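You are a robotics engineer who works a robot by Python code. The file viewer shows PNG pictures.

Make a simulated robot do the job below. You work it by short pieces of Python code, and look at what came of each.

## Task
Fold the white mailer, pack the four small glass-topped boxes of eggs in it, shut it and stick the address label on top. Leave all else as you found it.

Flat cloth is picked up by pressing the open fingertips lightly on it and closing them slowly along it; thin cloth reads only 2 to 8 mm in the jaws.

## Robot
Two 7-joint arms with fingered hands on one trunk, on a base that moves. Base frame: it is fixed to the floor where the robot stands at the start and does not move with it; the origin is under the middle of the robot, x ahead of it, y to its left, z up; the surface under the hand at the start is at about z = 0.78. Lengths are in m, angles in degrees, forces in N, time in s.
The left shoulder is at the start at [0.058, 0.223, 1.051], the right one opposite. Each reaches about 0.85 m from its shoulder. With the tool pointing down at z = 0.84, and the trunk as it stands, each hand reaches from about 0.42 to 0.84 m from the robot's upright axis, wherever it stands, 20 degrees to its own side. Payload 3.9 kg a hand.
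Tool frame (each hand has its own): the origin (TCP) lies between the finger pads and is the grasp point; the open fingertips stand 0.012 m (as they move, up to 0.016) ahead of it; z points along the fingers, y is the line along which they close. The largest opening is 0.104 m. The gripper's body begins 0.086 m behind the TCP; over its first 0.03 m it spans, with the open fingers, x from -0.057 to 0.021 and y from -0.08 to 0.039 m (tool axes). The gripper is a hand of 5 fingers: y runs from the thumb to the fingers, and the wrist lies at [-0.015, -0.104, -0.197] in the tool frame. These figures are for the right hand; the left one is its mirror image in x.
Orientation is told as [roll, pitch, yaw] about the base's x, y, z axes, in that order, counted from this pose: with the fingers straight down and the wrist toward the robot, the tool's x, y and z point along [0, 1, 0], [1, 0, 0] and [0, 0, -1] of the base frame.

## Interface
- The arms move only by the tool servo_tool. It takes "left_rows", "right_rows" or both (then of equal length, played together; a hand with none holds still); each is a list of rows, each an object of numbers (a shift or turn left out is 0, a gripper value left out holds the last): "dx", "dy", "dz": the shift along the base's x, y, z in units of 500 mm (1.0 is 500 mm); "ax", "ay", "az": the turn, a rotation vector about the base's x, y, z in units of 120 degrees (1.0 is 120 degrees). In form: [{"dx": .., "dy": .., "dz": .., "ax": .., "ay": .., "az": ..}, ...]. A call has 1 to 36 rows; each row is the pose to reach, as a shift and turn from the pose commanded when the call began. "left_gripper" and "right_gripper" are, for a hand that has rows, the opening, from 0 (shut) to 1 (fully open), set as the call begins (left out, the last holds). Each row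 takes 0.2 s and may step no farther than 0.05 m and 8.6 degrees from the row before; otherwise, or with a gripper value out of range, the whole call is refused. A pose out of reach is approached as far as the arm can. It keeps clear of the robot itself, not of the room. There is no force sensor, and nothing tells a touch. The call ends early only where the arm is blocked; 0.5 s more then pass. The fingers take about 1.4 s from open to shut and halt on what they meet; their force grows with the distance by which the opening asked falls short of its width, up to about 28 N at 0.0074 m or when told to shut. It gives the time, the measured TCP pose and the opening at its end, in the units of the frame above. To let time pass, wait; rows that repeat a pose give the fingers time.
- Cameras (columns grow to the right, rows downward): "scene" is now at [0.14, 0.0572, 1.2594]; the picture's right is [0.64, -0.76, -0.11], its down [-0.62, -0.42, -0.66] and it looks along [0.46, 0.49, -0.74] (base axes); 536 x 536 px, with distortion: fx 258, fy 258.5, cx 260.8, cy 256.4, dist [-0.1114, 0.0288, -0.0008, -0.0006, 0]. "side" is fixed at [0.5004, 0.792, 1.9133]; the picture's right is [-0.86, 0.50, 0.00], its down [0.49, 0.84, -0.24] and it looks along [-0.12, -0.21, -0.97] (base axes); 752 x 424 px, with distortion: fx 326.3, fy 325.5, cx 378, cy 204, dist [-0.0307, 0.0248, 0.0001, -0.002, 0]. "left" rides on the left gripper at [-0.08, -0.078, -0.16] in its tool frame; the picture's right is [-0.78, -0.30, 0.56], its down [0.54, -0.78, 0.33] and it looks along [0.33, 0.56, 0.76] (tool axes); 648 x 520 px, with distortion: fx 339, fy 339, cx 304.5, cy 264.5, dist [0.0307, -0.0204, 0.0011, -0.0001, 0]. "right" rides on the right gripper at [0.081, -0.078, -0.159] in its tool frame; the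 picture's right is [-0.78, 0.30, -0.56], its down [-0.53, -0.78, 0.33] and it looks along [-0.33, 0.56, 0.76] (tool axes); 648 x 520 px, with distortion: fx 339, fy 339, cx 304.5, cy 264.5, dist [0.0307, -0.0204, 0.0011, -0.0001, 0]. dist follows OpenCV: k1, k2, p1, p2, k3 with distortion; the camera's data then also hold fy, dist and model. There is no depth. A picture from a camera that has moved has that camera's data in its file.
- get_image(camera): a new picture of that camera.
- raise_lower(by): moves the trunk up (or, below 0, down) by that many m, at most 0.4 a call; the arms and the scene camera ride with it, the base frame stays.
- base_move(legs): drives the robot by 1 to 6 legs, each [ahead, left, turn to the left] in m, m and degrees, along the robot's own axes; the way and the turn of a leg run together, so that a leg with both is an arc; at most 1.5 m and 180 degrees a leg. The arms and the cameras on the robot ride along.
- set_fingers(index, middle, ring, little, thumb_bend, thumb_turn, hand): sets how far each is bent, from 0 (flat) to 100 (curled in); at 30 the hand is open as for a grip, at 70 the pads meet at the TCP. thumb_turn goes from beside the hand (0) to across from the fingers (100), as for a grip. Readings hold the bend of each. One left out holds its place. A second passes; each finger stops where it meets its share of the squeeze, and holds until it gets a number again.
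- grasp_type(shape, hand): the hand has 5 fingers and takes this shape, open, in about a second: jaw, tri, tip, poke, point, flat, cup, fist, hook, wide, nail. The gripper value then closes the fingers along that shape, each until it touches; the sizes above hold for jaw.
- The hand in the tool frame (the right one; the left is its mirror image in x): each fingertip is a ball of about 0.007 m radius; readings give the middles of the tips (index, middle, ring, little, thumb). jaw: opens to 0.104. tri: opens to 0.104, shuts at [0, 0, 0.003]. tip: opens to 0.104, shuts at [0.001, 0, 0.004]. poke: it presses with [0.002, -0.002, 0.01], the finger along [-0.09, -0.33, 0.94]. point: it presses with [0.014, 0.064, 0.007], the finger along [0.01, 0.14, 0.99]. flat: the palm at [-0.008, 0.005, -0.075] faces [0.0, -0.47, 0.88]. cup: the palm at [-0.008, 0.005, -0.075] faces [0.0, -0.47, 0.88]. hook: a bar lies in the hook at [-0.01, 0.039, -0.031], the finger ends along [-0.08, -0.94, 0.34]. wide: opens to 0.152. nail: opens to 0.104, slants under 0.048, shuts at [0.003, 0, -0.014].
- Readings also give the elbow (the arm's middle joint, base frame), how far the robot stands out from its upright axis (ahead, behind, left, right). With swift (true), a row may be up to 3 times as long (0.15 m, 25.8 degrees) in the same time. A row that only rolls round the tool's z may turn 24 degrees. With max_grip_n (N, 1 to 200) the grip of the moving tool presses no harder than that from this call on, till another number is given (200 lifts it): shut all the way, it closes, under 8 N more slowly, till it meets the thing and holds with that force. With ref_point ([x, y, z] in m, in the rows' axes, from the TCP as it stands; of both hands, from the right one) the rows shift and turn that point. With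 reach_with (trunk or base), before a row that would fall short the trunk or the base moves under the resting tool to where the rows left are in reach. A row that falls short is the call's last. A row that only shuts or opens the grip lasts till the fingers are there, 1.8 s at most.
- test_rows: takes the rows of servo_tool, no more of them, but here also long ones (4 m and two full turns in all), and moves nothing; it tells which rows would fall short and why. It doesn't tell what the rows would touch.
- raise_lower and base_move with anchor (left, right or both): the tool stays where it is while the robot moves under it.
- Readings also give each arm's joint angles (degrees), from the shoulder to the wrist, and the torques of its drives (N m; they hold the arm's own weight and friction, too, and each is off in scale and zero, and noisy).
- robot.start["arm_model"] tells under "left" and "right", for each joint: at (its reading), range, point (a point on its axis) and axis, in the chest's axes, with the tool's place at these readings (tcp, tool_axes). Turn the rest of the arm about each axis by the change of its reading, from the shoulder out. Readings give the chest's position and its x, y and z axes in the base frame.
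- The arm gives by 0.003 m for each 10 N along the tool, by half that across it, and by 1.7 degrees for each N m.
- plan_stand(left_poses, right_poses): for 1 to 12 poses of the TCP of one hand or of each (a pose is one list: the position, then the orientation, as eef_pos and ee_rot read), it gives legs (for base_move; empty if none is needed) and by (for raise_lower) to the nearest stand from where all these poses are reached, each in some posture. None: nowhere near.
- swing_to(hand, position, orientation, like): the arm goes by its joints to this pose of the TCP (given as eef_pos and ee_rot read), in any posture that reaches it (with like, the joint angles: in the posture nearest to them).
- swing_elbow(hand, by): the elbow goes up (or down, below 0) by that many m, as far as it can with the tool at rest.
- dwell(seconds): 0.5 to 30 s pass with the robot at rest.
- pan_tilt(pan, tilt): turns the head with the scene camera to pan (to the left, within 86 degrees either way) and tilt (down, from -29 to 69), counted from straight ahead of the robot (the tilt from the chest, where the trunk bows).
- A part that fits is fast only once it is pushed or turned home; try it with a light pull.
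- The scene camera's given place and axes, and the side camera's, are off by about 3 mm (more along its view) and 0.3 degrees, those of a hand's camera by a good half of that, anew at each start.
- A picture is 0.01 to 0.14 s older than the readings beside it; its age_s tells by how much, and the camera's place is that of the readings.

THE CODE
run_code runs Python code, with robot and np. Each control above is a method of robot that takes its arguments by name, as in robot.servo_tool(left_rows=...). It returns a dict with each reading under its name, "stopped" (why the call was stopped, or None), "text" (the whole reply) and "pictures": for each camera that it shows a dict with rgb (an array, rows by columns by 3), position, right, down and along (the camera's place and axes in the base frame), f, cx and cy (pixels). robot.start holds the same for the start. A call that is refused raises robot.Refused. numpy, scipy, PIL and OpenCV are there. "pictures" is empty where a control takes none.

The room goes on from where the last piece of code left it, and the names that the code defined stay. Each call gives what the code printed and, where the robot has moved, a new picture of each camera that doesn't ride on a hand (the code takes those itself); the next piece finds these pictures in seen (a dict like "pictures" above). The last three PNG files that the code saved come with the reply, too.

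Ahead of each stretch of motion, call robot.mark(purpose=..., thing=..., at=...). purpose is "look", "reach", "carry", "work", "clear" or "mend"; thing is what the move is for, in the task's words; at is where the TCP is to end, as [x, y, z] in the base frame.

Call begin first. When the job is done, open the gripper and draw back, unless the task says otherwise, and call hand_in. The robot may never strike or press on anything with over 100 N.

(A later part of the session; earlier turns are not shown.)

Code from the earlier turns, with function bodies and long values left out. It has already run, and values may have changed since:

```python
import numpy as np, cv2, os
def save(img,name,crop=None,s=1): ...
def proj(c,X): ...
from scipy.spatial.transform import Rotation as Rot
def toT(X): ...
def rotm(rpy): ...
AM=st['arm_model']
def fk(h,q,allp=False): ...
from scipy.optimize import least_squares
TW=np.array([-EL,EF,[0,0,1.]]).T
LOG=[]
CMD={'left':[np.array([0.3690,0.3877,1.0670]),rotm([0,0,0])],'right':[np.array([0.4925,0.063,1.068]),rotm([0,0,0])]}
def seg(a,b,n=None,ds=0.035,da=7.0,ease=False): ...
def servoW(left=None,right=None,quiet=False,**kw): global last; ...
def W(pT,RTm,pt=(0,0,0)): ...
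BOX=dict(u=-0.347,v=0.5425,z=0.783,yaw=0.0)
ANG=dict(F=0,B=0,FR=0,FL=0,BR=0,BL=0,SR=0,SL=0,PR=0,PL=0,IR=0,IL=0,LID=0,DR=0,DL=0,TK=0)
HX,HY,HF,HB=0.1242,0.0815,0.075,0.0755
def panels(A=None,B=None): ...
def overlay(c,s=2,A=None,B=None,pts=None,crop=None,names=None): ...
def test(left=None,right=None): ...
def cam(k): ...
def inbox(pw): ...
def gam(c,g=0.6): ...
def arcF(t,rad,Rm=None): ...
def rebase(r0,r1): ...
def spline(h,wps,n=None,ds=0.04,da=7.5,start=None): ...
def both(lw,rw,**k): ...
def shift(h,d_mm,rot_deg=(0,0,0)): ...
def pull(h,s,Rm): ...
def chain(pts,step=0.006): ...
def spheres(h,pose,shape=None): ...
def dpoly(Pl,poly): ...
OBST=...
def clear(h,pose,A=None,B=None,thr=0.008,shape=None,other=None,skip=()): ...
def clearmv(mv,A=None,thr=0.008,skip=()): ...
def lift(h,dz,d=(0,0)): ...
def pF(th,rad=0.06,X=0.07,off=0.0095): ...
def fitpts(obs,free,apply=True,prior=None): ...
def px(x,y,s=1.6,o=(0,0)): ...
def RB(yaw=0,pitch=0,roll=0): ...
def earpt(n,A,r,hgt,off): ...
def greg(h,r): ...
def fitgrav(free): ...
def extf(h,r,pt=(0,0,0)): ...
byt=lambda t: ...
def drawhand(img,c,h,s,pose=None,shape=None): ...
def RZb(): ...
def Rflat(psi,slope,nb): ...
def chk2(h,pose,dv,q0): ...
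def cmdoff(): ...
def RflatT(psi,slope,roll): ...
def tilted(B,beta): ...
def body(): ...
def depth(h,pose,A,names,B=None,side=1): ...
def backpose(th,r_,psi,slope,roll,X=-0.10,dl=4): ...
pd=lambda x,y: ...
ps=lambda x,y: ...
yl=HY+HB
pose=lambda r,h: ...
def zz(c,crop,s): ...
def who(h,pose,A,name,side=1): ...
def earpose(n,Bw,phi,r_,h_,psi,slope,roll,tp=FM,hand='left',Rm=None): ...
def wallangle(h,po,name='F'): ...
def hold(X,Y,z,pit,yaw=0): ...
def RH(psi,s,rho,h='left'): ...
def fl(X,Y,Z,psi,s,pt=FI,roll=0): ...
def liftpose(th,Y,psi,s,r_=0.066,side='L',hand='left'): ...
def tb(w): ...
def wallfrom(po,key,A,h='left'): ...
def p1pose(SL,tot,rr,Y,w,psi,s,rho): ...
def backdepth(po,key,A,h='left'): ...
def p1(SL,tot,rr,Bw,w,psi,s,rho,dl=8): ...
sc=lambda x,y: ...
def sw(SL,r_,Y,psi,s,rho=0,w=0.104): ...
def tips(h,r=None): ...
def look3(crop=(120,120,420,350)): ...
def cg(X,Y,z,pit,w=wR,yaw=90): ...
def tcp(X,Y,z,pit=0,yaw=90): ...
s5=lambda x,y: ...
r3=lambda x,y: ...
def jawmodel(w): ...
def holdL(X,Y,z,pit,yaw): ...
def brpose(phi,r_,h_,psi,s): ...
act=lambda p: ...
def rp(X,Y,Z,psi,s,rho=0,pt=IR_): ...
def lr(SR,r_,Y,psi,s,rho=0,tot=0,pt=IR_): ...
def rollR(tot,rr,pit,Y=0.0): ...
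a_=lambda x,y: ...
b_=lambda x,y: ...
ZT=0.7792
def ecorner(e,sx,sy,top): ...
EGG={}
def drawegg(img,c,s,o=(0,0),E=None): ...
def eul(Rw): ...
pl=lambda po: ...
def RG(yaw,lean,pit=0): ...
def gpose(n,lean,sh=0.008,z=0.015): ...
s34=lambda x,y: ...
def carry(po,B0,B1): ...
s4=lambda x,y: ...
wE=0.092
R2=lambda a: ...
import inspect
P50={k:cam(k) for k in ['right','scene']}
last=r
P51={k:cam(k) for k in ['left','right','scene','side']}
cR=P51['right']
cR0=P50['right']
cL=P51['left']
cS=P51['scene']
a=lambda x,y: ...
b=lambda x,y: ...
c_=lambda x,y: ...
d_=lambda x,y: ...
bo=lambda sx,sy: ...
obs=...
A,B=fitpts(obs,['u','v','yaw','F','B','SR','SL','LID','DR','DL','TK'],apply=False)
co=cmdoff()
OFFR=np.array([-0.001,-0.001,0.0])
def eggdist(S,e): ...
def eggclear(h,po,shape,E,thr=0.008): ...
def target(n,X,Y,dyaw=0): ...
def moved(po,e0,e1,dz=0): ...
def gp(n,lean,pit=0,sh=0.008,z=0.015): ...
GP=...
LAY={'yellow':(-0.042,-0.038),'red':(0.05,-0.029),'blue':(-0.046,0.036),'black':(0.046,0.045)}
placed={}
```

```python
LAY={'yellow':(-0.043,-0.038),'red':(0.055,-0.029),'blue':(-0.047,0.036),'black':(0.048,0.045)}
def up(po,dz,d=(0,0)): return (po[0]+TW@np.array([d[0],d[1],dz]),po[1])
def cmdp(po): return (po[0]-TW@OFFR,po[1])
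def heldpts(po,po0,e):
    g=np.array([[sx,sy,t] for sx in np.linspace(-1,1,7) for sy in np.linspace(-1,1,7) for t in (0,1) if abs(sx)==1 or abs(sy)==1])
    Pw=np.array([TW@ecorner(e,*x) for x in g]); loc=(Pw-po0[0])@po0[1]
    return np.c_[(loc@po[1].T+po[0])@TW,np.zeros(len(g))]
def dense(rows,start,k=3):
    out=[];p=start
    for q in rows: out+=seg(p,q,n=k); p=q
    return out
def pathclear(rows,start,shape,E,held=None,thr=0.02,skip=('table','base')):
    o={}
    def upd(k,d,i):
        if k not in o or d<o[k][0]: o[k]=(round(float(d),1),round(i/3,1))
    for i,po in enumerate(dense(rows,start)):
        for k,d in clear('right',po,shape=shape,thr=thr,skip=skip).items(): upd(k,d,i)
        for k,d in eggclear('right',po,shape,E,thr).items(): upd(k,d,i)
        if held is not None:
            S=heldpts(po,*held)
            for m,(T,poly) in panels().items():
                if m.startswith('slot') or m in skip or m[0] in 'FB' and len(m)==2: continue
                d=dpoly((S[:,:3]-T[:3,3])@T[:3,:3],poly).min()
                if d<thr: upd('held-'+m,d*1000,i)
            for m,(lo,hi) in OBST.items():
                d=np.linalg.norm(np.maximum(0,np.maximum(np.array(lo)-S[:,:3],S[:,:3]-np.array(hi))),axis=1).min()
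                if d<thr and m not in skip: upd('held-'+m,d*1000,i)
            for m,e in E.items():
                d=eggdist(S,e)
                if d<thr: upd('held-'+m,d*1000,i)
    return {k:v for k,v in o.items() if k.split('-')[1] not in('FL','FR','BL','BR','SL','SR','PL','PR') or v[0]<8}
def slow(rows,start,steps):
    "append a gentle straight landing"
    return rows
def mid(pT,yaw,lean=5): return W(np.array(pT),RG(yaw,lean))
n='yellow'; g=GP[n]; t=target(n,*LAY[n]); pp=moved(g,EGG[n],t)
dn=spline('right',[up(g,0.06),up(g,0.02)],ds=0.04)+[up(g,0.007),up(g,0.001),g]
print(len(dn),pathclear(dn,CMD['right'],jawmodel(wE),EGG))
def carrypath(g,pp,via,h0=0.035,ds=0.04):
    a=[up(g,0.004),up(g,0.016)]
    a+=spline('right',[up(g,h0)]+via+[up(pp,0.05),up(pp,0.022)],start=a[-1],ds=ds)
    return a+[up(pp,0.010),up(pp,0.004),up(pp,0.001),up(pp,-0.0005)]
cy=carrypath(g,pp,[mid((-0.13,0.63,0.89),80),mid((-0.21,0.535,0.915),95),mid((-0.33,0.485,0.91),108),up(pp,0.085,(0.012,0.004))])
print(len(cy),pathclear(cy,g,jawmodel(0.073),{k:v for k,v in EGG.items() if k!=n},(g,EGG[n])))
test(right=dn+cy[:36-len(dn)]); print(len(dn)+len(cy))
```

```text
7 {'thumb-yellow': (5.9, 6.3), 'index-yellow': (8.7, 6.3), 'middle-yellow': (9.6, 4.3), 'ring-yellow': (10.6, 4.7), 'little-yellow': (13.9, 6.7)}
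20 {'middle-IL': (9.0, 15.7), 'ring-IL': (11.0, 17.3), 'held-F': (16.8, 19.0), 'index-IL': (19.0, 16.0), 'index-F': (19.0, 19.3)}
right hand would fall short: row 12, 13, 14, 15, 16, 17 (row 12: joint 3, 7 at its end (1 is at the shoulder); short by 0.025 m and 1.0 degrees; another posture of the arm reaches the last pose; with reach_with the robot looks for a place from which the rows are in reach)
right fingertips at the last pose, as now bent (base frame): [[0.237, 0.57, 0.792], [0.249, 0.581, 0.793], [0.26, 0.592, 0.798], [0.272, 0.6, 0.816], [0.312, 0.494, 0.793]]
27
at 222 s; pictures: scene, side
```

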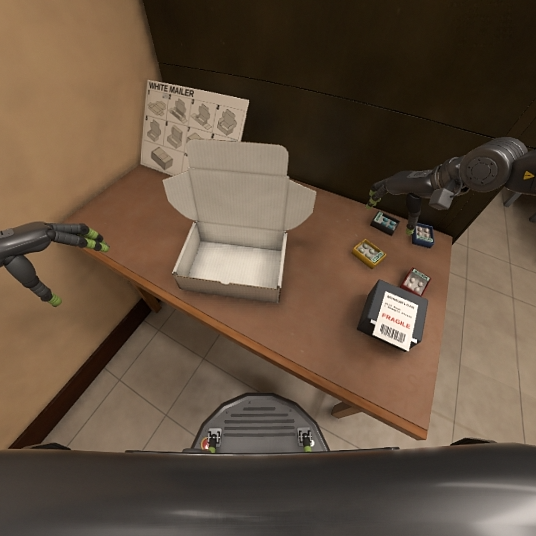

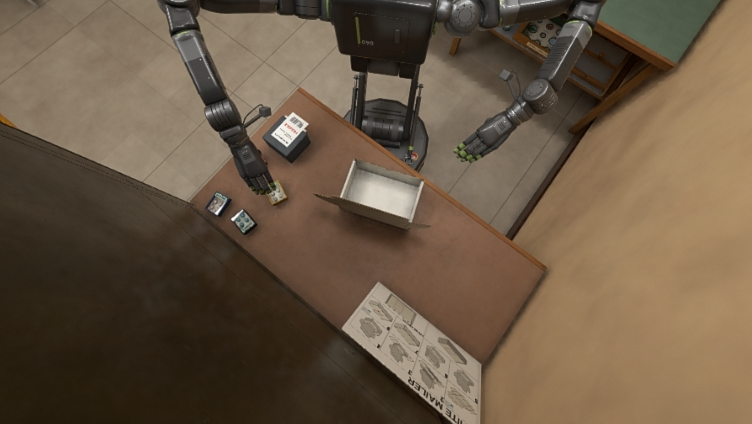

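```python
am=robot.start['arm_model']['right']
print([ (j['range']) for j in am['joints']] if 'joints' in am else am)
print(last['right_joint angles'], toT(np.array(last['right_elbow'])))
cp=np.array(last['chest position']); cR=np.array(last['chest axes']).T
print([np.round(toT(cR@p+cp),3) for p in fk('right',np.array(last['right_joint angles']),True)[2]])
```

```text
{'at': [103.69, 6.94, -73.32, 98.64, -121.6, 104.86, -97.39], 'range': [[-66.0, 170.0], [-23.0, 147.0], [-147.0, 147.0], [2.0, 144.0], [-164.0, 164.0], [-115.0, 115.0], [-172.0, 172.0]], 'point': [[0.0386, -0.1558, 0.0001], [0.0386, -0.2253, 0.0], [0.1333, -0.2372, 0.0232], [0.3553, -0.2459, 0.0835], [0.3647, -0.1527, 0.1151], [0.3438, 0.0442, 0.1705], [0.3838, 0.0443, 0.1328]], 'axis': [[0.0004, -1.0, -0.0021], [0.238, 0.0021, -0.9713], [0.9642, -0.1209, 0.236], [-0.2615, -0.287, 0.9215], [-0.1015, 0.9577, 0.2694], [-0.6805, 0.1306, -0.721], [0.7274, 0.0024, -0.6862]], 'slides': [False, False, False, False, False, False, False], 'tcp': [0.4799, 0.0598, -0.0063], 'tool_axes': [[-0.0003, 1.0, 0.0031], [0.9858, -0.0002, 0.168], [0.168, 0.0031, -0.9858]]}
[133.8, 57.3, -146.7, 103.3, -73.5, 29.0, 172.7] [0.2649 0.5186 1.2689]
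[array([0.046, 0.221, 1.157]), array([0.106, 0.255, 1.157]), array([0.159, 0.33 , 1.191]), array([0.267, 0.52 , 1.266]), array([0.196, 0.58 , 1.232]), array([0.031, 0.671, 1.15 ]), array([0.001, 0.687, 1.106])]
at 222 s; pictures: none, as the robot has not moved
```

```python
RNG=np.array(AM['right']['range'])
def chestpose():
    return np.array(last['chest position']),np.array(last['chest axes']).T
def ikel(h,po,ze,q0,chest=None):
    "IK with the elbow at a wanted height, joint limits ignored"
    cp,cR=chest or chestpose(); pos=cR.T@(po[0]-cp); Rm=cR.T@po[1]
    def f(q):
        p,Rr,pts,_=fk(h,q,True)
        return np.r_[(p-pos)*10,Rot.from_matrix(Rr@Rm.T).as_rotvec()*2,((cR@pts[3]+cp)[2]-ze)*0.5]
    r=least_squares(f,np.array(q0,float),x_scale=50,max_nfev=80)
    return r.x,np.linalg.norm(r.fun[:3])/10,toT(cR@fk(h,r.x,True)[2][3]+cp)
keys={'now':CMD['right']}
PP={}
for n in GP:
    PP[n]=moved(GP[n],EGG[n],target(n,*LAY[n])); keys['g_'+n]=GP[n]; keys['p_'+n]=PP[n]
keys['m1']=mid((-0.13,0.63,0.89),80); keys['m2']=mid((-0.21,0.535,0.915),95); keys['m3']=mid((-0.33,0.485,0.91),108)
for k,po in keys.items():
    print('==',k); q=np.array(last['right_joint angles'])
    for ze in (1.25,1.18,1.1,1.02,0.96):
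        q,e,el=ikel('right',po,ze,q); print('  ',np.round(q),round(e,3),np.round(el,2))
```

```text
== now
   [ 130.   60. -140.  103.  -78.   33.  175.] 0.0 [0.27 0.52 1.25]
   [ 105.   67. -106.  103.  -90.   47.  177.] 0.0 [0.29 0.52 1.18]
   [  67.   65.  -59.  103. -101.   63.  175.] 0.0 [0.29 0.52 1.1 ]
   [  46.   53.  -26.  103. -112.   80.  170.] 0.0 [0.25 0.51 1.02]
   [  40.   38.   -7.  103. -124.   95.  162.] 0.0 [0.19 0.5  0.96]
== g_yellow
   [ 117.   34. -170.   92.   84.   11.   27.] 0.0 [0.13 0.57 1.25]
   [ 104.   53. -138.   92.  -88.   14.  177.] 0.0 [0.23 0.56 1.18]
   [  75.   61.  -95.   92. -101.   32.  174.] 0.0 [0.27 0.54 1.1 ]
   [  45.   57.  -52.   92. -111.   49.  166.] 0.0 [0.27 0.51 1.02]
   [  31.   46.  -28.   92. -120.   62.  159.] 0.0 [0.24 0.48 0.96]
== p_yellow
   [ 114.  -19. -158.   85.   85.   14.   39.] 0.0 [-0.14  0.45  1.25]
   [  99.    1. -130.   85.  -84.   14.  180.] 0.0 [-0.06  0.54  1.18]
   [  84.   10. -108.   85. -102.   33.  178.] 0.0 [-0.02  0.55  1.1 ]
   [  68.   12.  -86.   85. -113.   49.  170.] 0.0 [0.   0.53 1.02]
   [  54.    9.  -68.   85. -124.   62.  162.] 0.0 [0.   0.5  0.96]
== g_red
   [ 128.   55. -182.   97.   36.   19.   46.] 0.0 [0.26 0.53 1.25]
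   [ 118.   75. -152.   97.  -47.   21.  115.] 0.0 [0.33 0.49 1.18]
   [ 34.  80. -53.  98. -78.  38. 132.] 0.0 [0.36 0.45 1.1 ]
   [  5.  66. -10.  98. -93.  55. 134.] 0.0 [0.35 0.42 1.02]
   [   4.   53.    4.   98. -103.   69.  131.] 0.0 [0.32 0.4  0.96]
== p_red
   [ 112.    2. -152.   97.   84.    8.   19.] 0.0 [-0.04  0.53  1.25]
   [  99.   18. -130.   97.  -91.   15.  177.] 0.0 [0.03 0.57 1.18]
   [  83.   27. -107.   97. -102.   33.  171.] 0.0 [0.07 0.58 1.1 ]
   [  65.   28.  -83.   97. -110.   50.  164.] 0.0 [0.09 0.55 1.02]
   [  51.   24.  -64.   97. -118.   62.  157.] 0.0 [0.09 0.52 0.96]
== g_blue
   [  98.   37. -183.   46.   61.   53.   20.] 0.0 [0.15 0.58 1.16]
   [  98.   37. -183.   46.   61.   53.   20.] 0.0 [0.15 0.58 1.16]
   [  84.   17. -240.   46.  123.   79.   21.] 0.0 [0.05 0.57 1.1 ]
   [  66.   14. -280.   46.  165.   90.   37.] 0.0 [0.05 0.55 1.02]
   [  46.   28. -334.   46.  225.   83.   61.] 0.0 [0.14 0.52 0.96]
== p_blue
   [ 115.  -30. -169.   85. -209.   24.  332.] 0.0 [-0.17  0.41  1.24]
   [  99.   -2. -135.   85. -154.   23.  236.] 0.0 [-0.08  0.53  1.18]
   [  84.    8. -112.   85. -142.   33.  200.] 0.0 [-0.03  0.55  1.1 ]
   [  68.   11.  -90.   85. -143.   44.  178.] 0.0 [-0.    0.53  1.02]
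   [  55.    9.  -72.   85. -147.   52.  162.] 0.0 [0.01 0.5  0.96]
== g_black
   [ 106.   21. -185.   65.   94.   28.   12.] 0.0 [0.06 0.58 1.2 ]
   [ 100.    5. -212.   65.  115.   46.   20.] 0.0 [-0.02  0.56  1.18]
   [  84.   -8. -248.   65.  140.   63.   36.] 0.0 [-0.08  0.52  1.1 ]
   [  67.  -10. -279.   65.  160.   72.   53.] 0.0 [-0.07  0.49  1.02]
   [  54.   -5. -304.   65.  179.   75.   69.] 0.0 [-0.03  0.48  0.96]
== p_black
   [ 113.   -6. -159.   96. -205.   25.  302.] 0.0 [-0.08  0.51  1.25]
   [  99.   14. -134.   96. -164.   22.  234.] 0.0 [0.01 0.57 1.18]
   [  84.   24. -111.   96. -145.   31.  195.] 0.0 [0.06 0.57 1.1 ]
   [  66.   27.  -87.   96. -140.   42.  172.] 0.0 [0.09 0.55 1.02]
   [  52.   24.  -69.   96. -142.   51.  157.] 0.0 [0.09 0.52 0.96]
== m1
   [ 122.   50. -142.  112.  -94.   20.  189.] 0.0 [0.22 0.55 1.25]
   [ 103.   59. -116.  112. -100.   36.  185.] 0.0 [0.25 0.55 1.18]
   [  73.   61.  -78.  112. -106.   51.  180.] 0.0 [0.27 0.54 1.1 ]
   [  47.   54.  -45.  112. -113.   67.  173.] 0.0 [0.25 0.52 1.02]
   [  36.   43.  -26.  112. -119.   80.  167.] 0.0 [0.22 0.49 0.96]
== m2
   [ 117.   41. -128.  118.  -98.   27.  193.] 0.0 [0.16 0.56 1.25]
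   [ 100.   47. -107.  118. -102.   41.  189.] 0.0 [0.19 0.57 1.18]
   [  78.   48.  -81.  118. -107.   56.  183.] 0.0 [0.2  0.57 1.1 ]
   [  58.   42.  -56.  118. -113.   72.  177.] 0.0 [0.18 0.54 1.02]
   [  45.   33.  -39.  118. -119.   85.  171.] 0.0 [0.15 0.51 0.96]
== m3
   [ 112.   18. -123.  102.  -80.   24.  177.] 0.0 [0.03 0.56 1.25]
   [  98.   24. -106.  102.  -93.   39.  179.] 0.0 [0.06 0.58 1.18]
   [  82.   26.  -85.  102. -103.   55.  176.] 0.0 [0.07 0.58 1.1 ]
   [  65.   22.  -64.  102. -113.   71.  171.] 0.0 [0.06 0.55 1.02]
   [  53.   14.  -48.  102. -122.   85.  163.] 0.0 [0.03 0.51 0.96]
at 222 s; pictures: none, as the robot has not moved
```

```python
def jpath(h,q0,q1,n=12):
    cp,cR=chestpose(); out=[]
    for s in np.linspace(0,1,n+1):
        p,Rm,pts,_=fk(h,np.array(q0)*(1-s)+np.array(q1)*s,True); out.append(((cR@p+cp,cR@Rm),toT(cR@pts[3]+cp)))
    return out
q0=np.array(last['right_joint angles'])
for dz,ze in ((0.10,1.2),(0.10,1.14),(0.07,1.16)):
    pre=up(GP['yellow'],dz)
    q1,e,el=ikel('right',pre,ze,[90,60,-110,98,80,-30,-3]); print(dz,ze,np.round(q1),e,el)
    for po,el in jpath('right',q0,q1,8):
        print('   ',np.round(toT(po[0]),3),round(np.degrees(Rot.from_matrix(po[1]@pre[1].T).magnitude())),clear('right',po,thr=0.03),eggclear('right',po,'jaw',EGG,0.03))
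```

```text
0.1 1.2 [ 112.   61. -127.   99.   94.  -31.   -6.] 1.7860811896799428e-13 [0.2672 0.5377 1.2   ]
    [-0.066  0.713  0.953] 1 {} {}
    [-0.107  0.7    0.967] 13 {} {}
    [-0.137  0.708  0.987] 22 {} {}
    [-0.151  0.731  1.002] 28 {} {}
    [-0.147  0.76   1.003] 30 {} {}
    [-0.13   0.781  0.987] 28 {} {}
    [-0.106  0.785  0.956] 22 {} {}
    [-0.084  0.765  0.922] 13 {} {}
    [-0.071  0.725  0.894] 0 {} {}
0.1 1.14 [ 87.  65. -94.  99.  85. -44.  -6.] 1.451550265763727e-14 [0.2823 0.5315 1.14  ]
    [-0.066  0.713  0.953] 1 {} {}
    [-0.122  0.701  0.972] 15 {} {}
    [-0.16   0.711  1.   ] 27 {} {}
    [-0.176  0.739  1.02 ] 34 {} {}
    [-0.168  0.772  1.022] 37 {} {}
    [-0.144  0.796  1.001] 34 {} {}
    [-0.114  0.798  0.964] 27 {} {}
    [-0.088  0.773  0.923] 15 {} {}
    [-0.071  0.725  0.894] 0 {} {}
0.07 1.16 [  97.   63. -112.   97.   87.  -34.   -5.] 4.995413183848424e-09 [0.2718 0.5383 1.16  ]
    [-0.066  0.713  0.953] 1 {} {}
    [-0.111  0.7    0.964] 13 {} {}
    [-0.145  0.707  0.982] 23 {} {}
    [-0.16   0.731  0.994] 30 {} {}
    [-0.156  0.76   0.992] 32 {} {}
    [-0.138  0.783  0.971] 29 {} {}
    [-0.112  0.786  0.936] 23 {} {}
    [-0.087  0.767  0.896] 13 {} {}
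    [-0.071  0.725  0.864] 0 {} {}
at 222 s; pictures: none, as the robot has not moved
```

```python
pre=up(GP['yellow'],0.09)
q1,e,el=ikel('right',pre,1.195,[90,60,-110,98,80,-30,-3]); print(q1)
robot.mark(purpose='reach',thing='yellow box of eggs',at=[float(x) for x in GP['yellow'][0]])
P_=pl(pre)
r=robot.swing_to(hand='right',position=P_[:3],orientation=P_[3:],like=[float(x) for x in q1]); LOG.append(r); last=r
CMD['right']=[pre[0].copy(),pre[1].copy()]
print(r['t'],r['stopped'],r['right_joint angles'],(np.array(r['right_eef_pos'])-pre[0])@TW*1000,np.degrees(Rot.from_matrix(rotm(r['right_ee_rot'])@pre[1].T).as_rotvec())@TW,cmdoff())
c=cam('right'); P52={'right':c}
save(drawegg(overlay(gam(c),1.6),c,1.6),'a.png')
dn=spline('right',[up(g,0.05),up(g,0.02)],ds=0.04)+[up(g,0.007),up(g,0.001),g]
test(right=dn+cy)
```

```text
[ 109.729    61.0043 -126.4535   98.1467   93.3993  -30.4659   -5.3264]
226.9 None [106.9, 62.2, -122.1, 98.1, 92.6, -32.7, -6.1] [-0.1587 -0.1137  0.3   ] [ 0.0182 -0.2229  0.2043] {'left': array([-0.2, -0.1,  0. ]), 'right': array([ 0.2,  0.3, -0. ])}
every row is in reach
right fingertips at the last pose, as now bent (base frame): [[0.237, 0.57, 0.791], [0.249, 0.581, 0.793], [0.26, 0.592, 0.798], [0.272, 0.6, 0.816], [0.312, 0.494, 0.793]]
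at 228 s; pictures: scene, side, a.png
```

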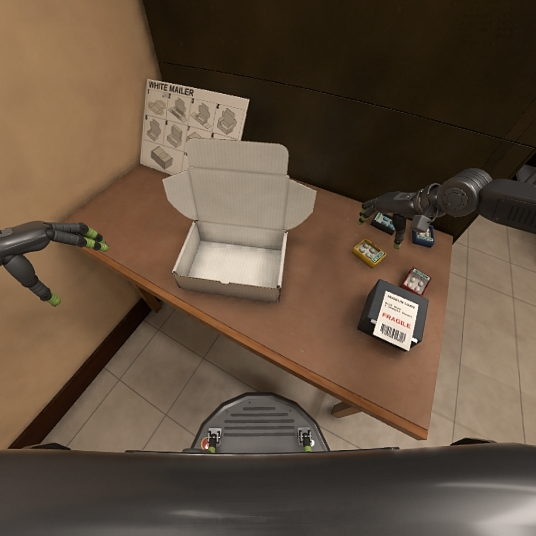

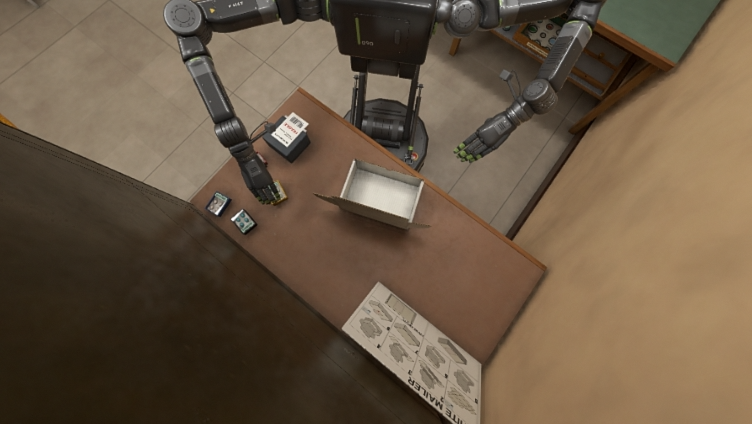

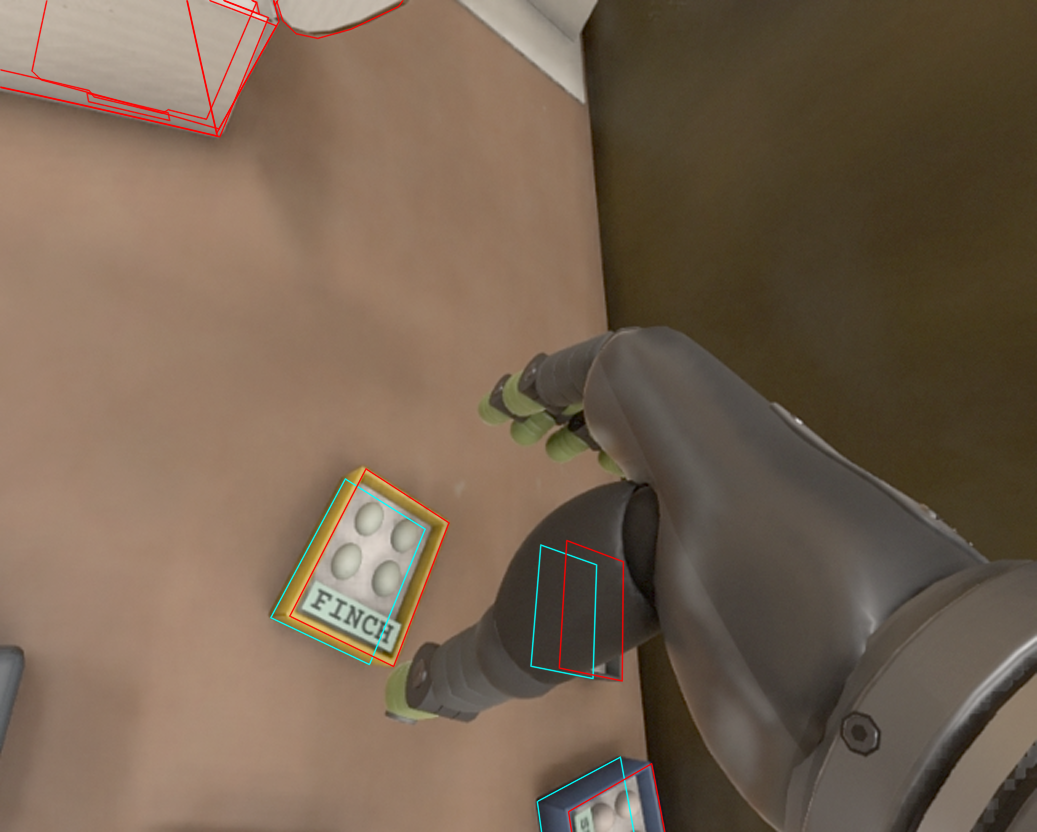

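```python
OFFR=np.zeros(3)
r=servoW(right=dn)
r=servoW(right=[g],right_gripper=0.062/0.104,max_grip_n=8)
print(r['t'],r['right_fingertips'],r['right_bend'])
c=cam('right'); save(drawegg(overlay(gam(c),1.6),c,1.6),'a.png')
```

```text
right err [-1.1989 -0.0245  0.8   ] rot [ 0.0182 -0.2229  0.2043] w 0.092 q [94.3, 58.1, -122.5, 91.6, 87.7, -21.6, -5.3]
right err [-1.1621  0.0685  0.5   ] rot [ 0.0182 -0.2229  0.2043] w 0.0697 q [94.3, 58.1, -122.5, 91.6, 87.7, -21.5, -5.3]
233.1 [[0.0052, 0.0421, 0.0037], [-0.0107, 0.043, 0.004], [-0.0267, 0.0435, 0.0001], [-0.0422, 0.0361, -0.0105], [0.0002, -0.0407, 0.002]] [42.0, 43.0, 43.0, 48.0, 44.0, 99.0]
at 234 s; pictures: scene, side, a.png
```

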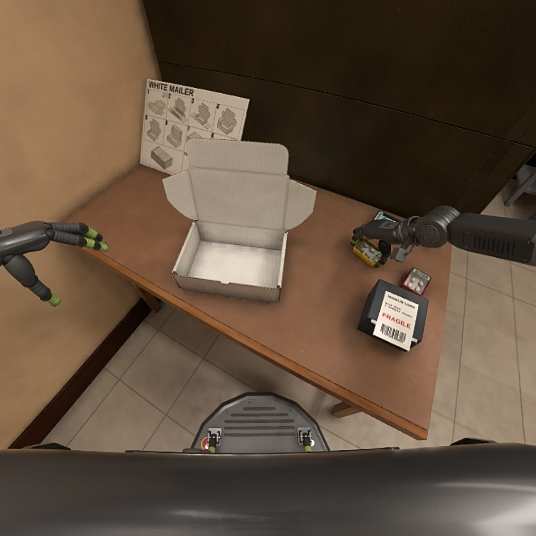

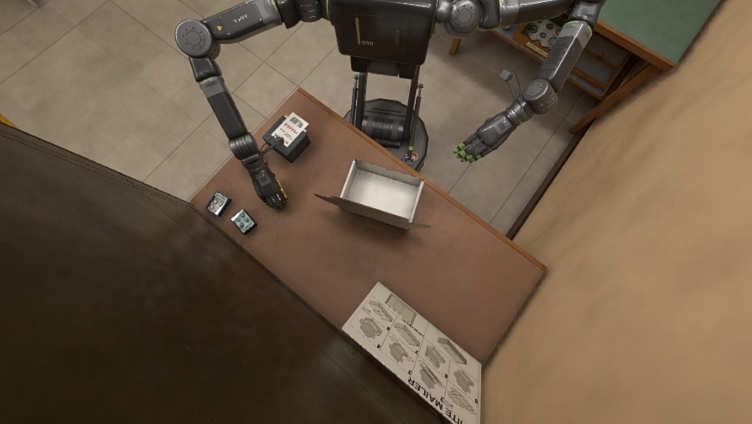

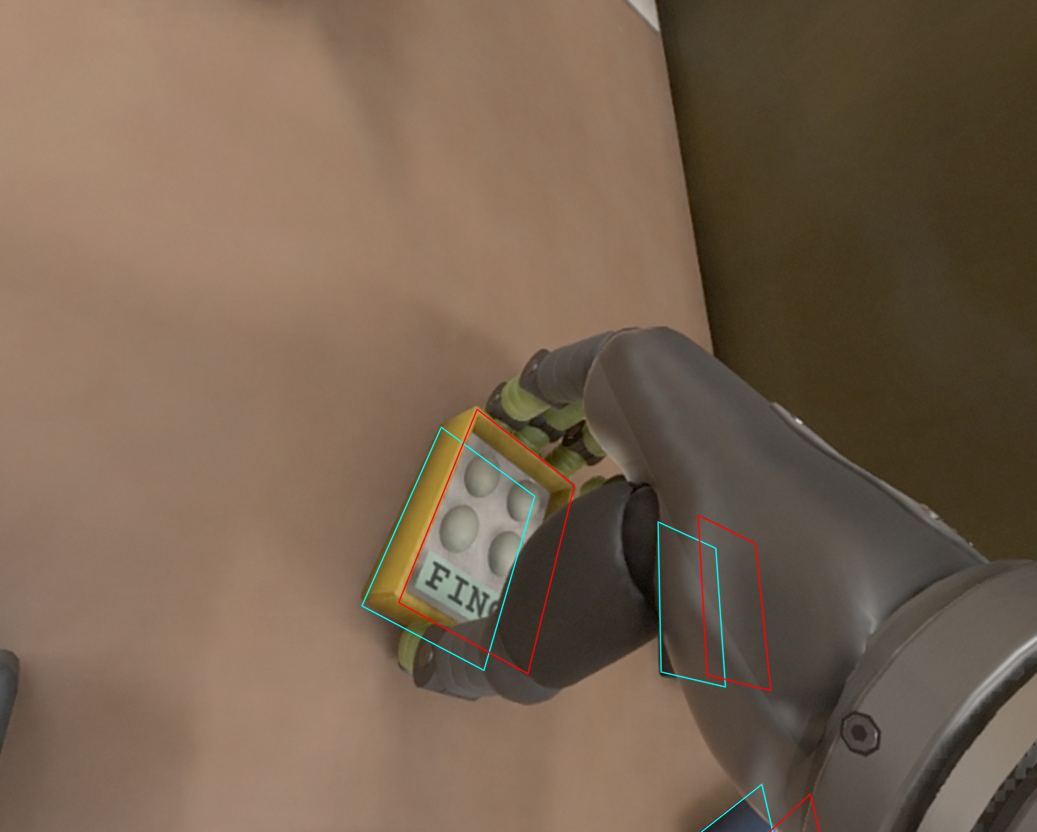

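```python
print([np.round(inbox(p[0]),3) for p in cy[8:]])
k=14
robot.mark(purpose='carry',thing='yellow box of eggs',at=[float(x) for x in pp[0]])
r=servoW(right=cy[:k])
def heldegg(po,g,e):
    "egg-box outline carried along with the hand"
    M=po[1]@g[1].T
    return lambda sx,sy,top:M@(TW@ecorner(e,sx,sy,top)-g[0])+po[0]
def drawheld(img,c,s,f,o=(0,0)):
    for top in (0,1):
        q=[(proj(c,f(sx,sy,top))-np.array(o)+0.5)*s-0.5 for sx,sy in [(-1,-1),(1,-1),(1,1),(-1,1)]]
        cv2.polylines(img,[np.round(np.array(q)*16).astype(np.int32)],True,(0,0,255) if top else (0,255,0),1,cv2.LINE_AA,4)
    return img
def lookheld(n,g):
    f=heldegg(pose(last,'right'),g,EGG[n]); Pn={k:cam(k) for k in ('left','right')}
    for k,nm in (('right','a.png'),('left','b.png')): save(drawheld(overlay(gam(Pn[k]),1.6),Pn[k],1.6,f),nm)
    return Pn
P53=lookheld('yellow',g); print(toT(np.array(r['right_elbow'])))
```

```text
[array([ 0.164, -0.031,  0.134]), array([ 0.129, -0.039,  0.133]), array([ 0.089, -0.039,  0.132]), array([ 0.05 , -0.038,  0.13 ]), array([ 0.012, -0.041,  0.125]), array([-0.024, -0.046,  0.107]), array([-0.042, -0.046,  0.075]), array([-0.043, -0.046,  0.037]), array([-0.043, -0.046,  0.025]), array([-0.043, -0.046,  0.019]), array([-0.043, -0.046,  0.016]), array([-0.043, -0.046,  0.015])]
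right err [ 1.6278 -0.0563 -0.1814] rot [-0.3428 -0.2291 -0.2291] w 0.0669 q [99.6, 14.5, -111.1, 95.1, 89.9, -33.1, 0.2]
[-0.0003  0.5659  1.1905]
at 238 s; pictures: scene, side, a.png, b.png
```

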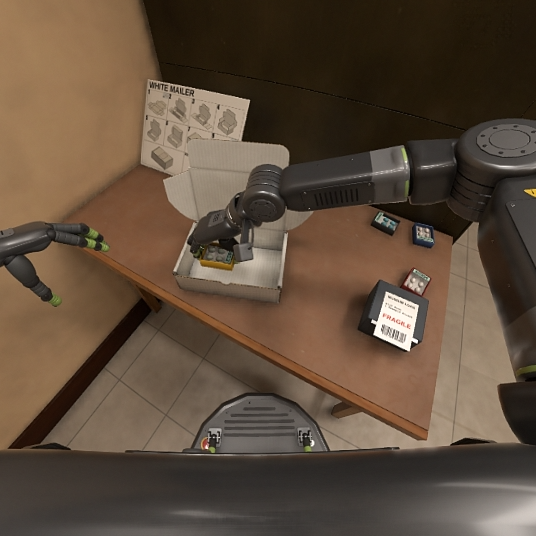

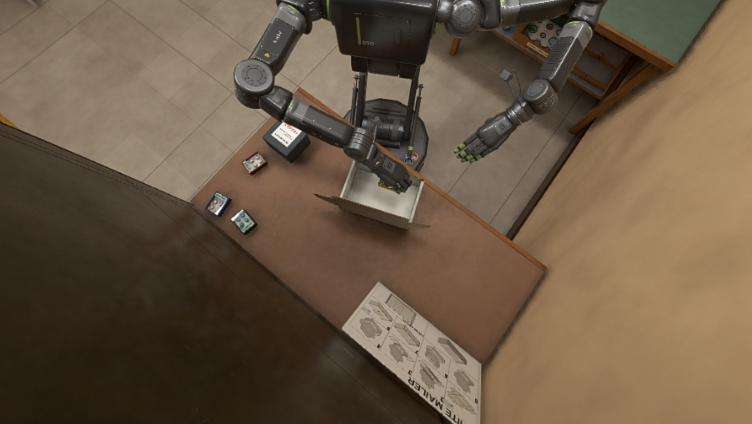

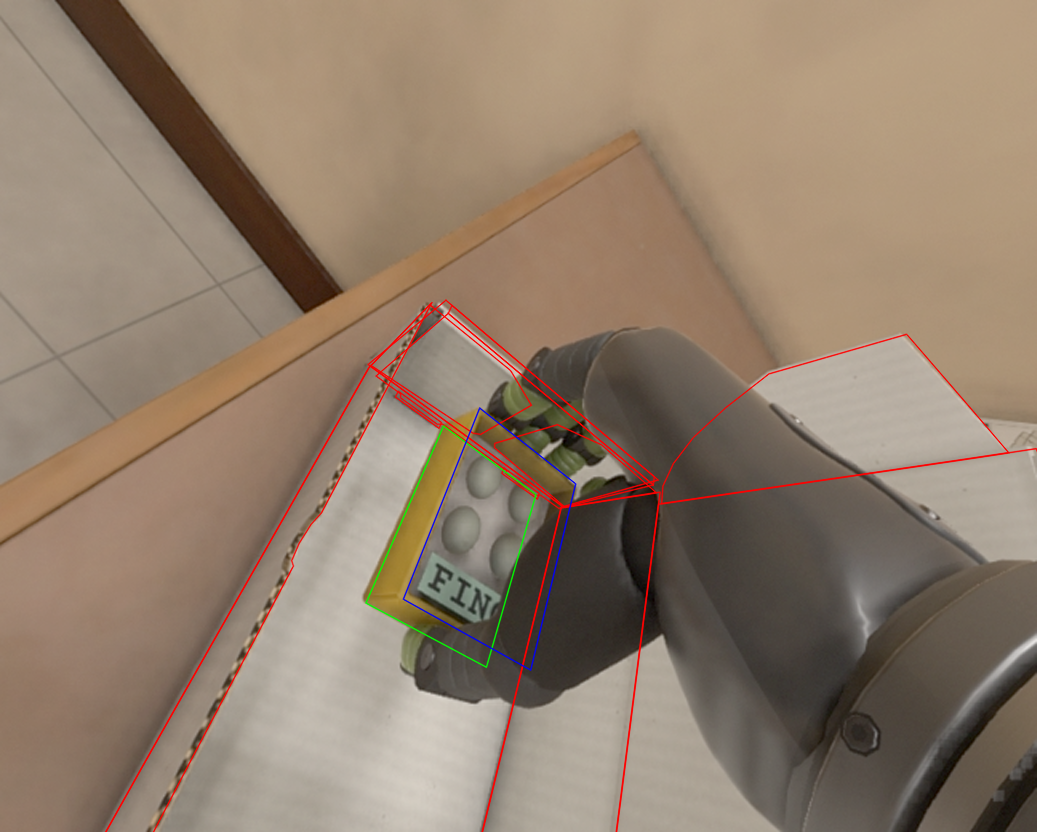

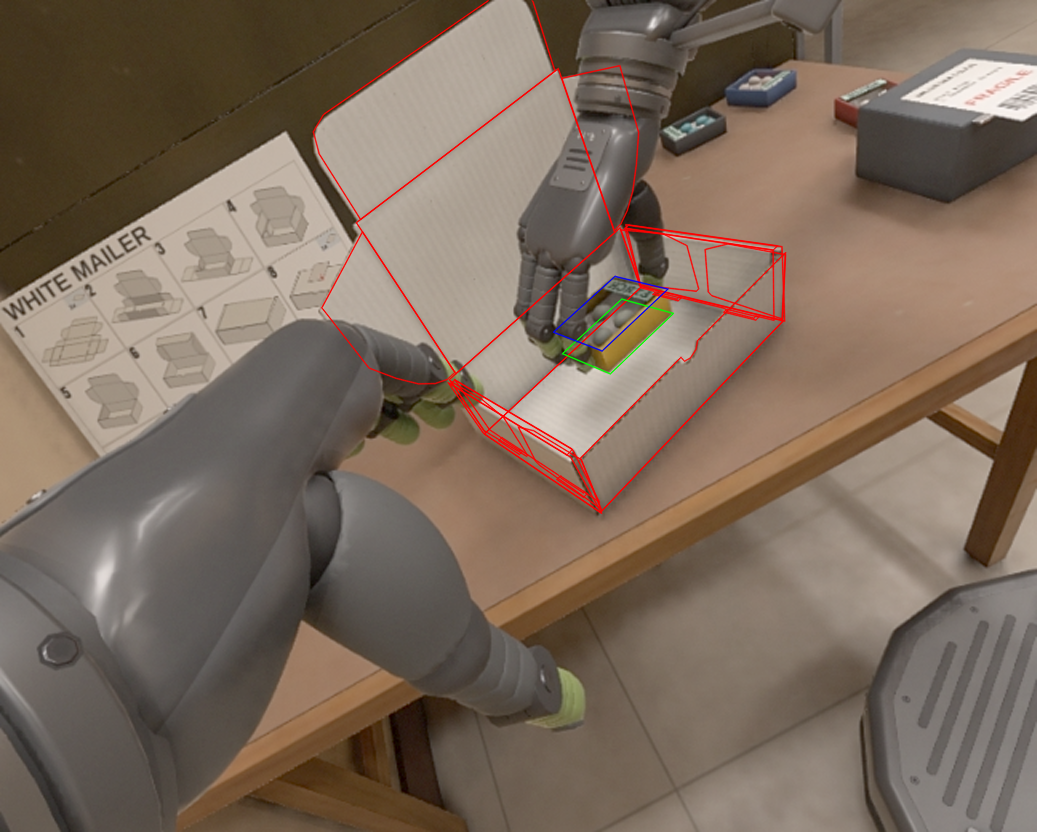

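```python
print(last['right_fingertips'])
r=servoW(right=cy[k:])
print(r['right_fingertips'], extf('right',r,(0,0,0)) if False else '')
P53=lookheld('yellow',g)
# plan the way to the red box meanwhile
t=target('yellow',*LAY['yellow']); placed={'yellow':t}
def backpath(pp,g2,via,ds=0.045):
    a=[pp,up(pp,0.012)]
    a+=spline('right',[up(pp,0.06,(0.004,0.0015))]+via+[up(g2,0.05),up(g2,0.02)],start=a[-1],ds=ds)
    return a+[up(g2,0.007),up(g2,0.001),g2]
g2=GP['red']
bk=backpath(pp,g2,[up(pp,0.105,(0.025,0.01)),mid((-0.21,0.535,0.915),98),mid((-0.10,0.62,0.915),85),mid((0.03,0.682,0.89),79)])
E={k_:v for k_,v in EGG.items() if k_ not in placed}; E.update(placed)
print(len(bk),pathclear(bk,pp,jawmodel(0.084),E)); test(right=bk)
```

```text
[[0.0049, 0.0423, 0.005], [-0.0115, 0.0427, 0.0037], [-0.0285, 0.0422, 0.0001], [-0.0423, 0.0348, -0.0094], [0.0001, -0.0417, 0.0033]]
right err [-1.118   0.5096  0.8   ] rot [ 0.0593  0.1284 -0.0001] w 0.0693 q [89.4, 8.2, -115.5, 85.4, 82.1, -26.6, 0.7]
[[0.0058, 0.0418, 0.0043], [-0.0115, 0.0427, 0.0037], [-0.027, 0.0429, 0.0004], [-0.041, 0.0361, -0.0112], [-0.0013, -0.0415, 0.0034]] 
21 {'index-F': (19.0, 0.0), 'index-IL': (16.0, 0.0), 'middle-IL': (6.0, 0.0), 'ring-IL': (9.0, 0.0), 'little-IL': (19.0, 0.0), 'thumb-yellow': (3.9, 0.0), 'index-yellow': (5.6, 0.0), 'middle-yellow': (5.6, 0.0), 'ring-yellow': (6.6, 0.0), 'little-yellow': (10.7, 0.0), 'thumb-red': (13.4, 20.7), 'index-red': (15.2, 18.3), 'middle-red': (15.2, 18.3), 'ring-red': (16.2, 18.7), 'little-red': (17.7, 20.7)}
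every row is in reach
right fingertips at the last pose, as now bent (base frame): [[0.654, 0.23, 0.79], [0.671, 0.232, 0.791], [0.686, 0.236, 0.797], [0.7, 0.23, 0.808], [0.673, 0.148, 0.791]]
at 244 s; pictures: scene, side, a.png, b.png
```

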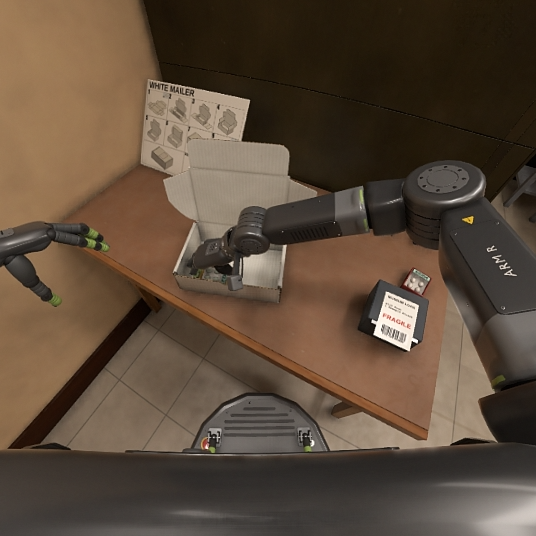

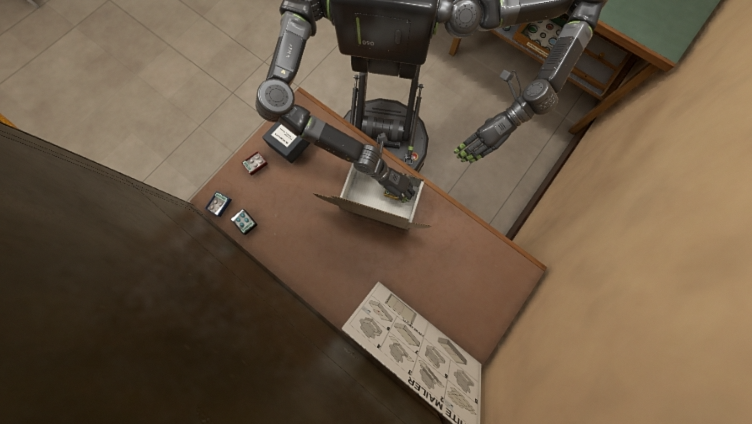

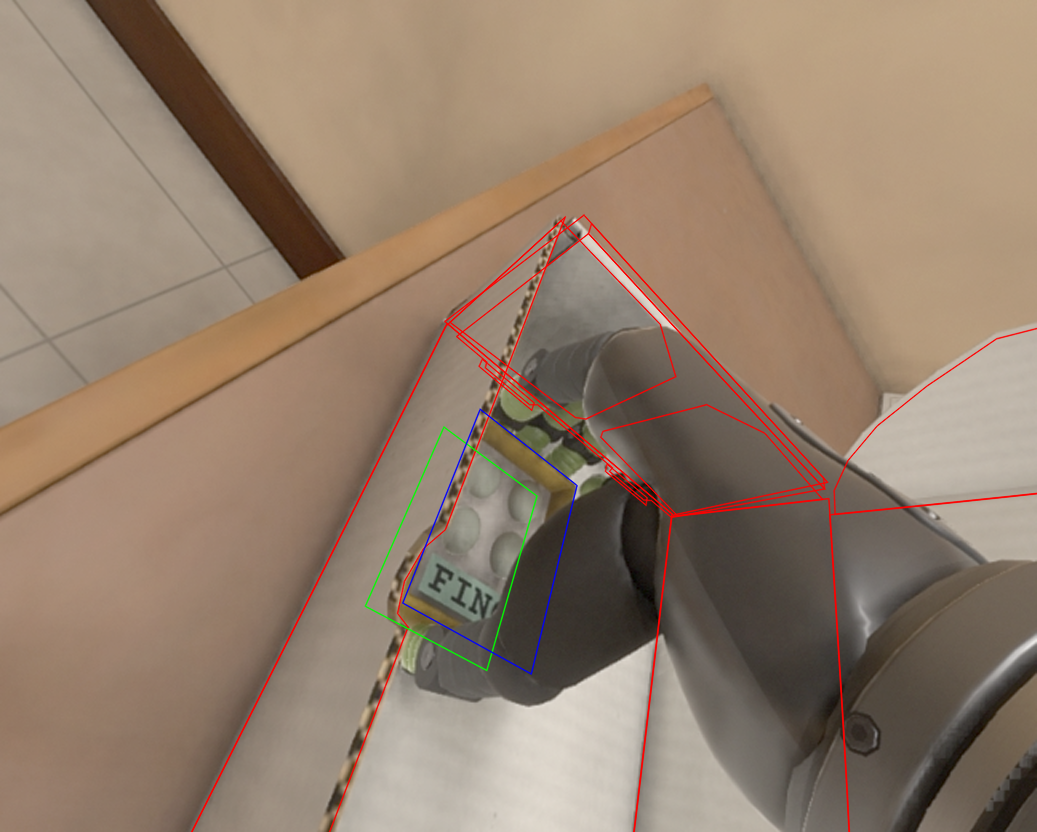

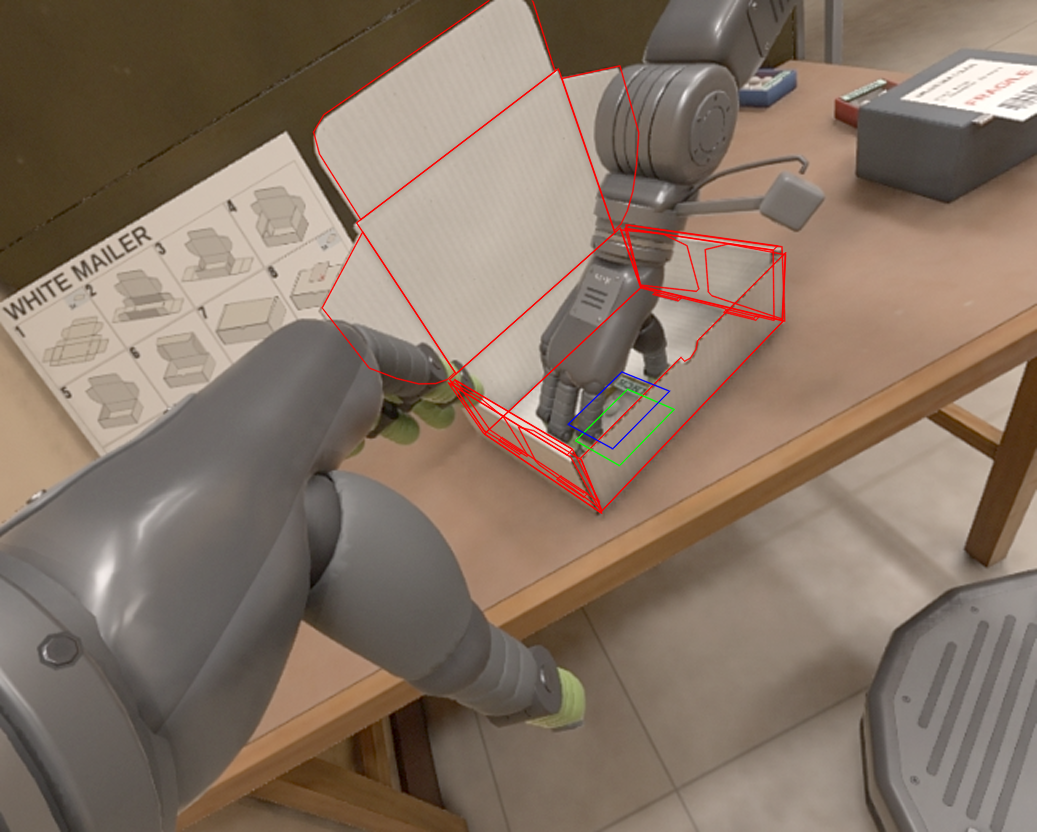

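```python
bk[0]=tuple(CMD['right'])
robot.mark(purpose='clear',thing='yellow box of eggs',at=[float(x) for x in bk[4][0]])
r=servoW(right=bk[:1],right_gripper=0.083/0.104,quiet=True); print(r['right_grip_width'])
robot.mark(purpose='reach',thing='red box of eggs',at=[float(x) for x in g2[0]])
r=servoW(right=bk[1:])
c=cam('right'); save(drawegg(overlay(gam(c),1.6),c,1.6),'a.png')
c=cam('left'); save(drawegg(overlay(gam(c),1.6),c,1.6),'b.png')
```

```text
0.0827
right err [-0.5323 -0.1985  1.6   ] rot [-0.054   0.217  -0.0305] w 0.0827 q [92.7, 80.4, -120.9, 96.8, 117.9, -28.0, -56.4]
at 253 s; pictures: scene, side, a.png, b.png
```

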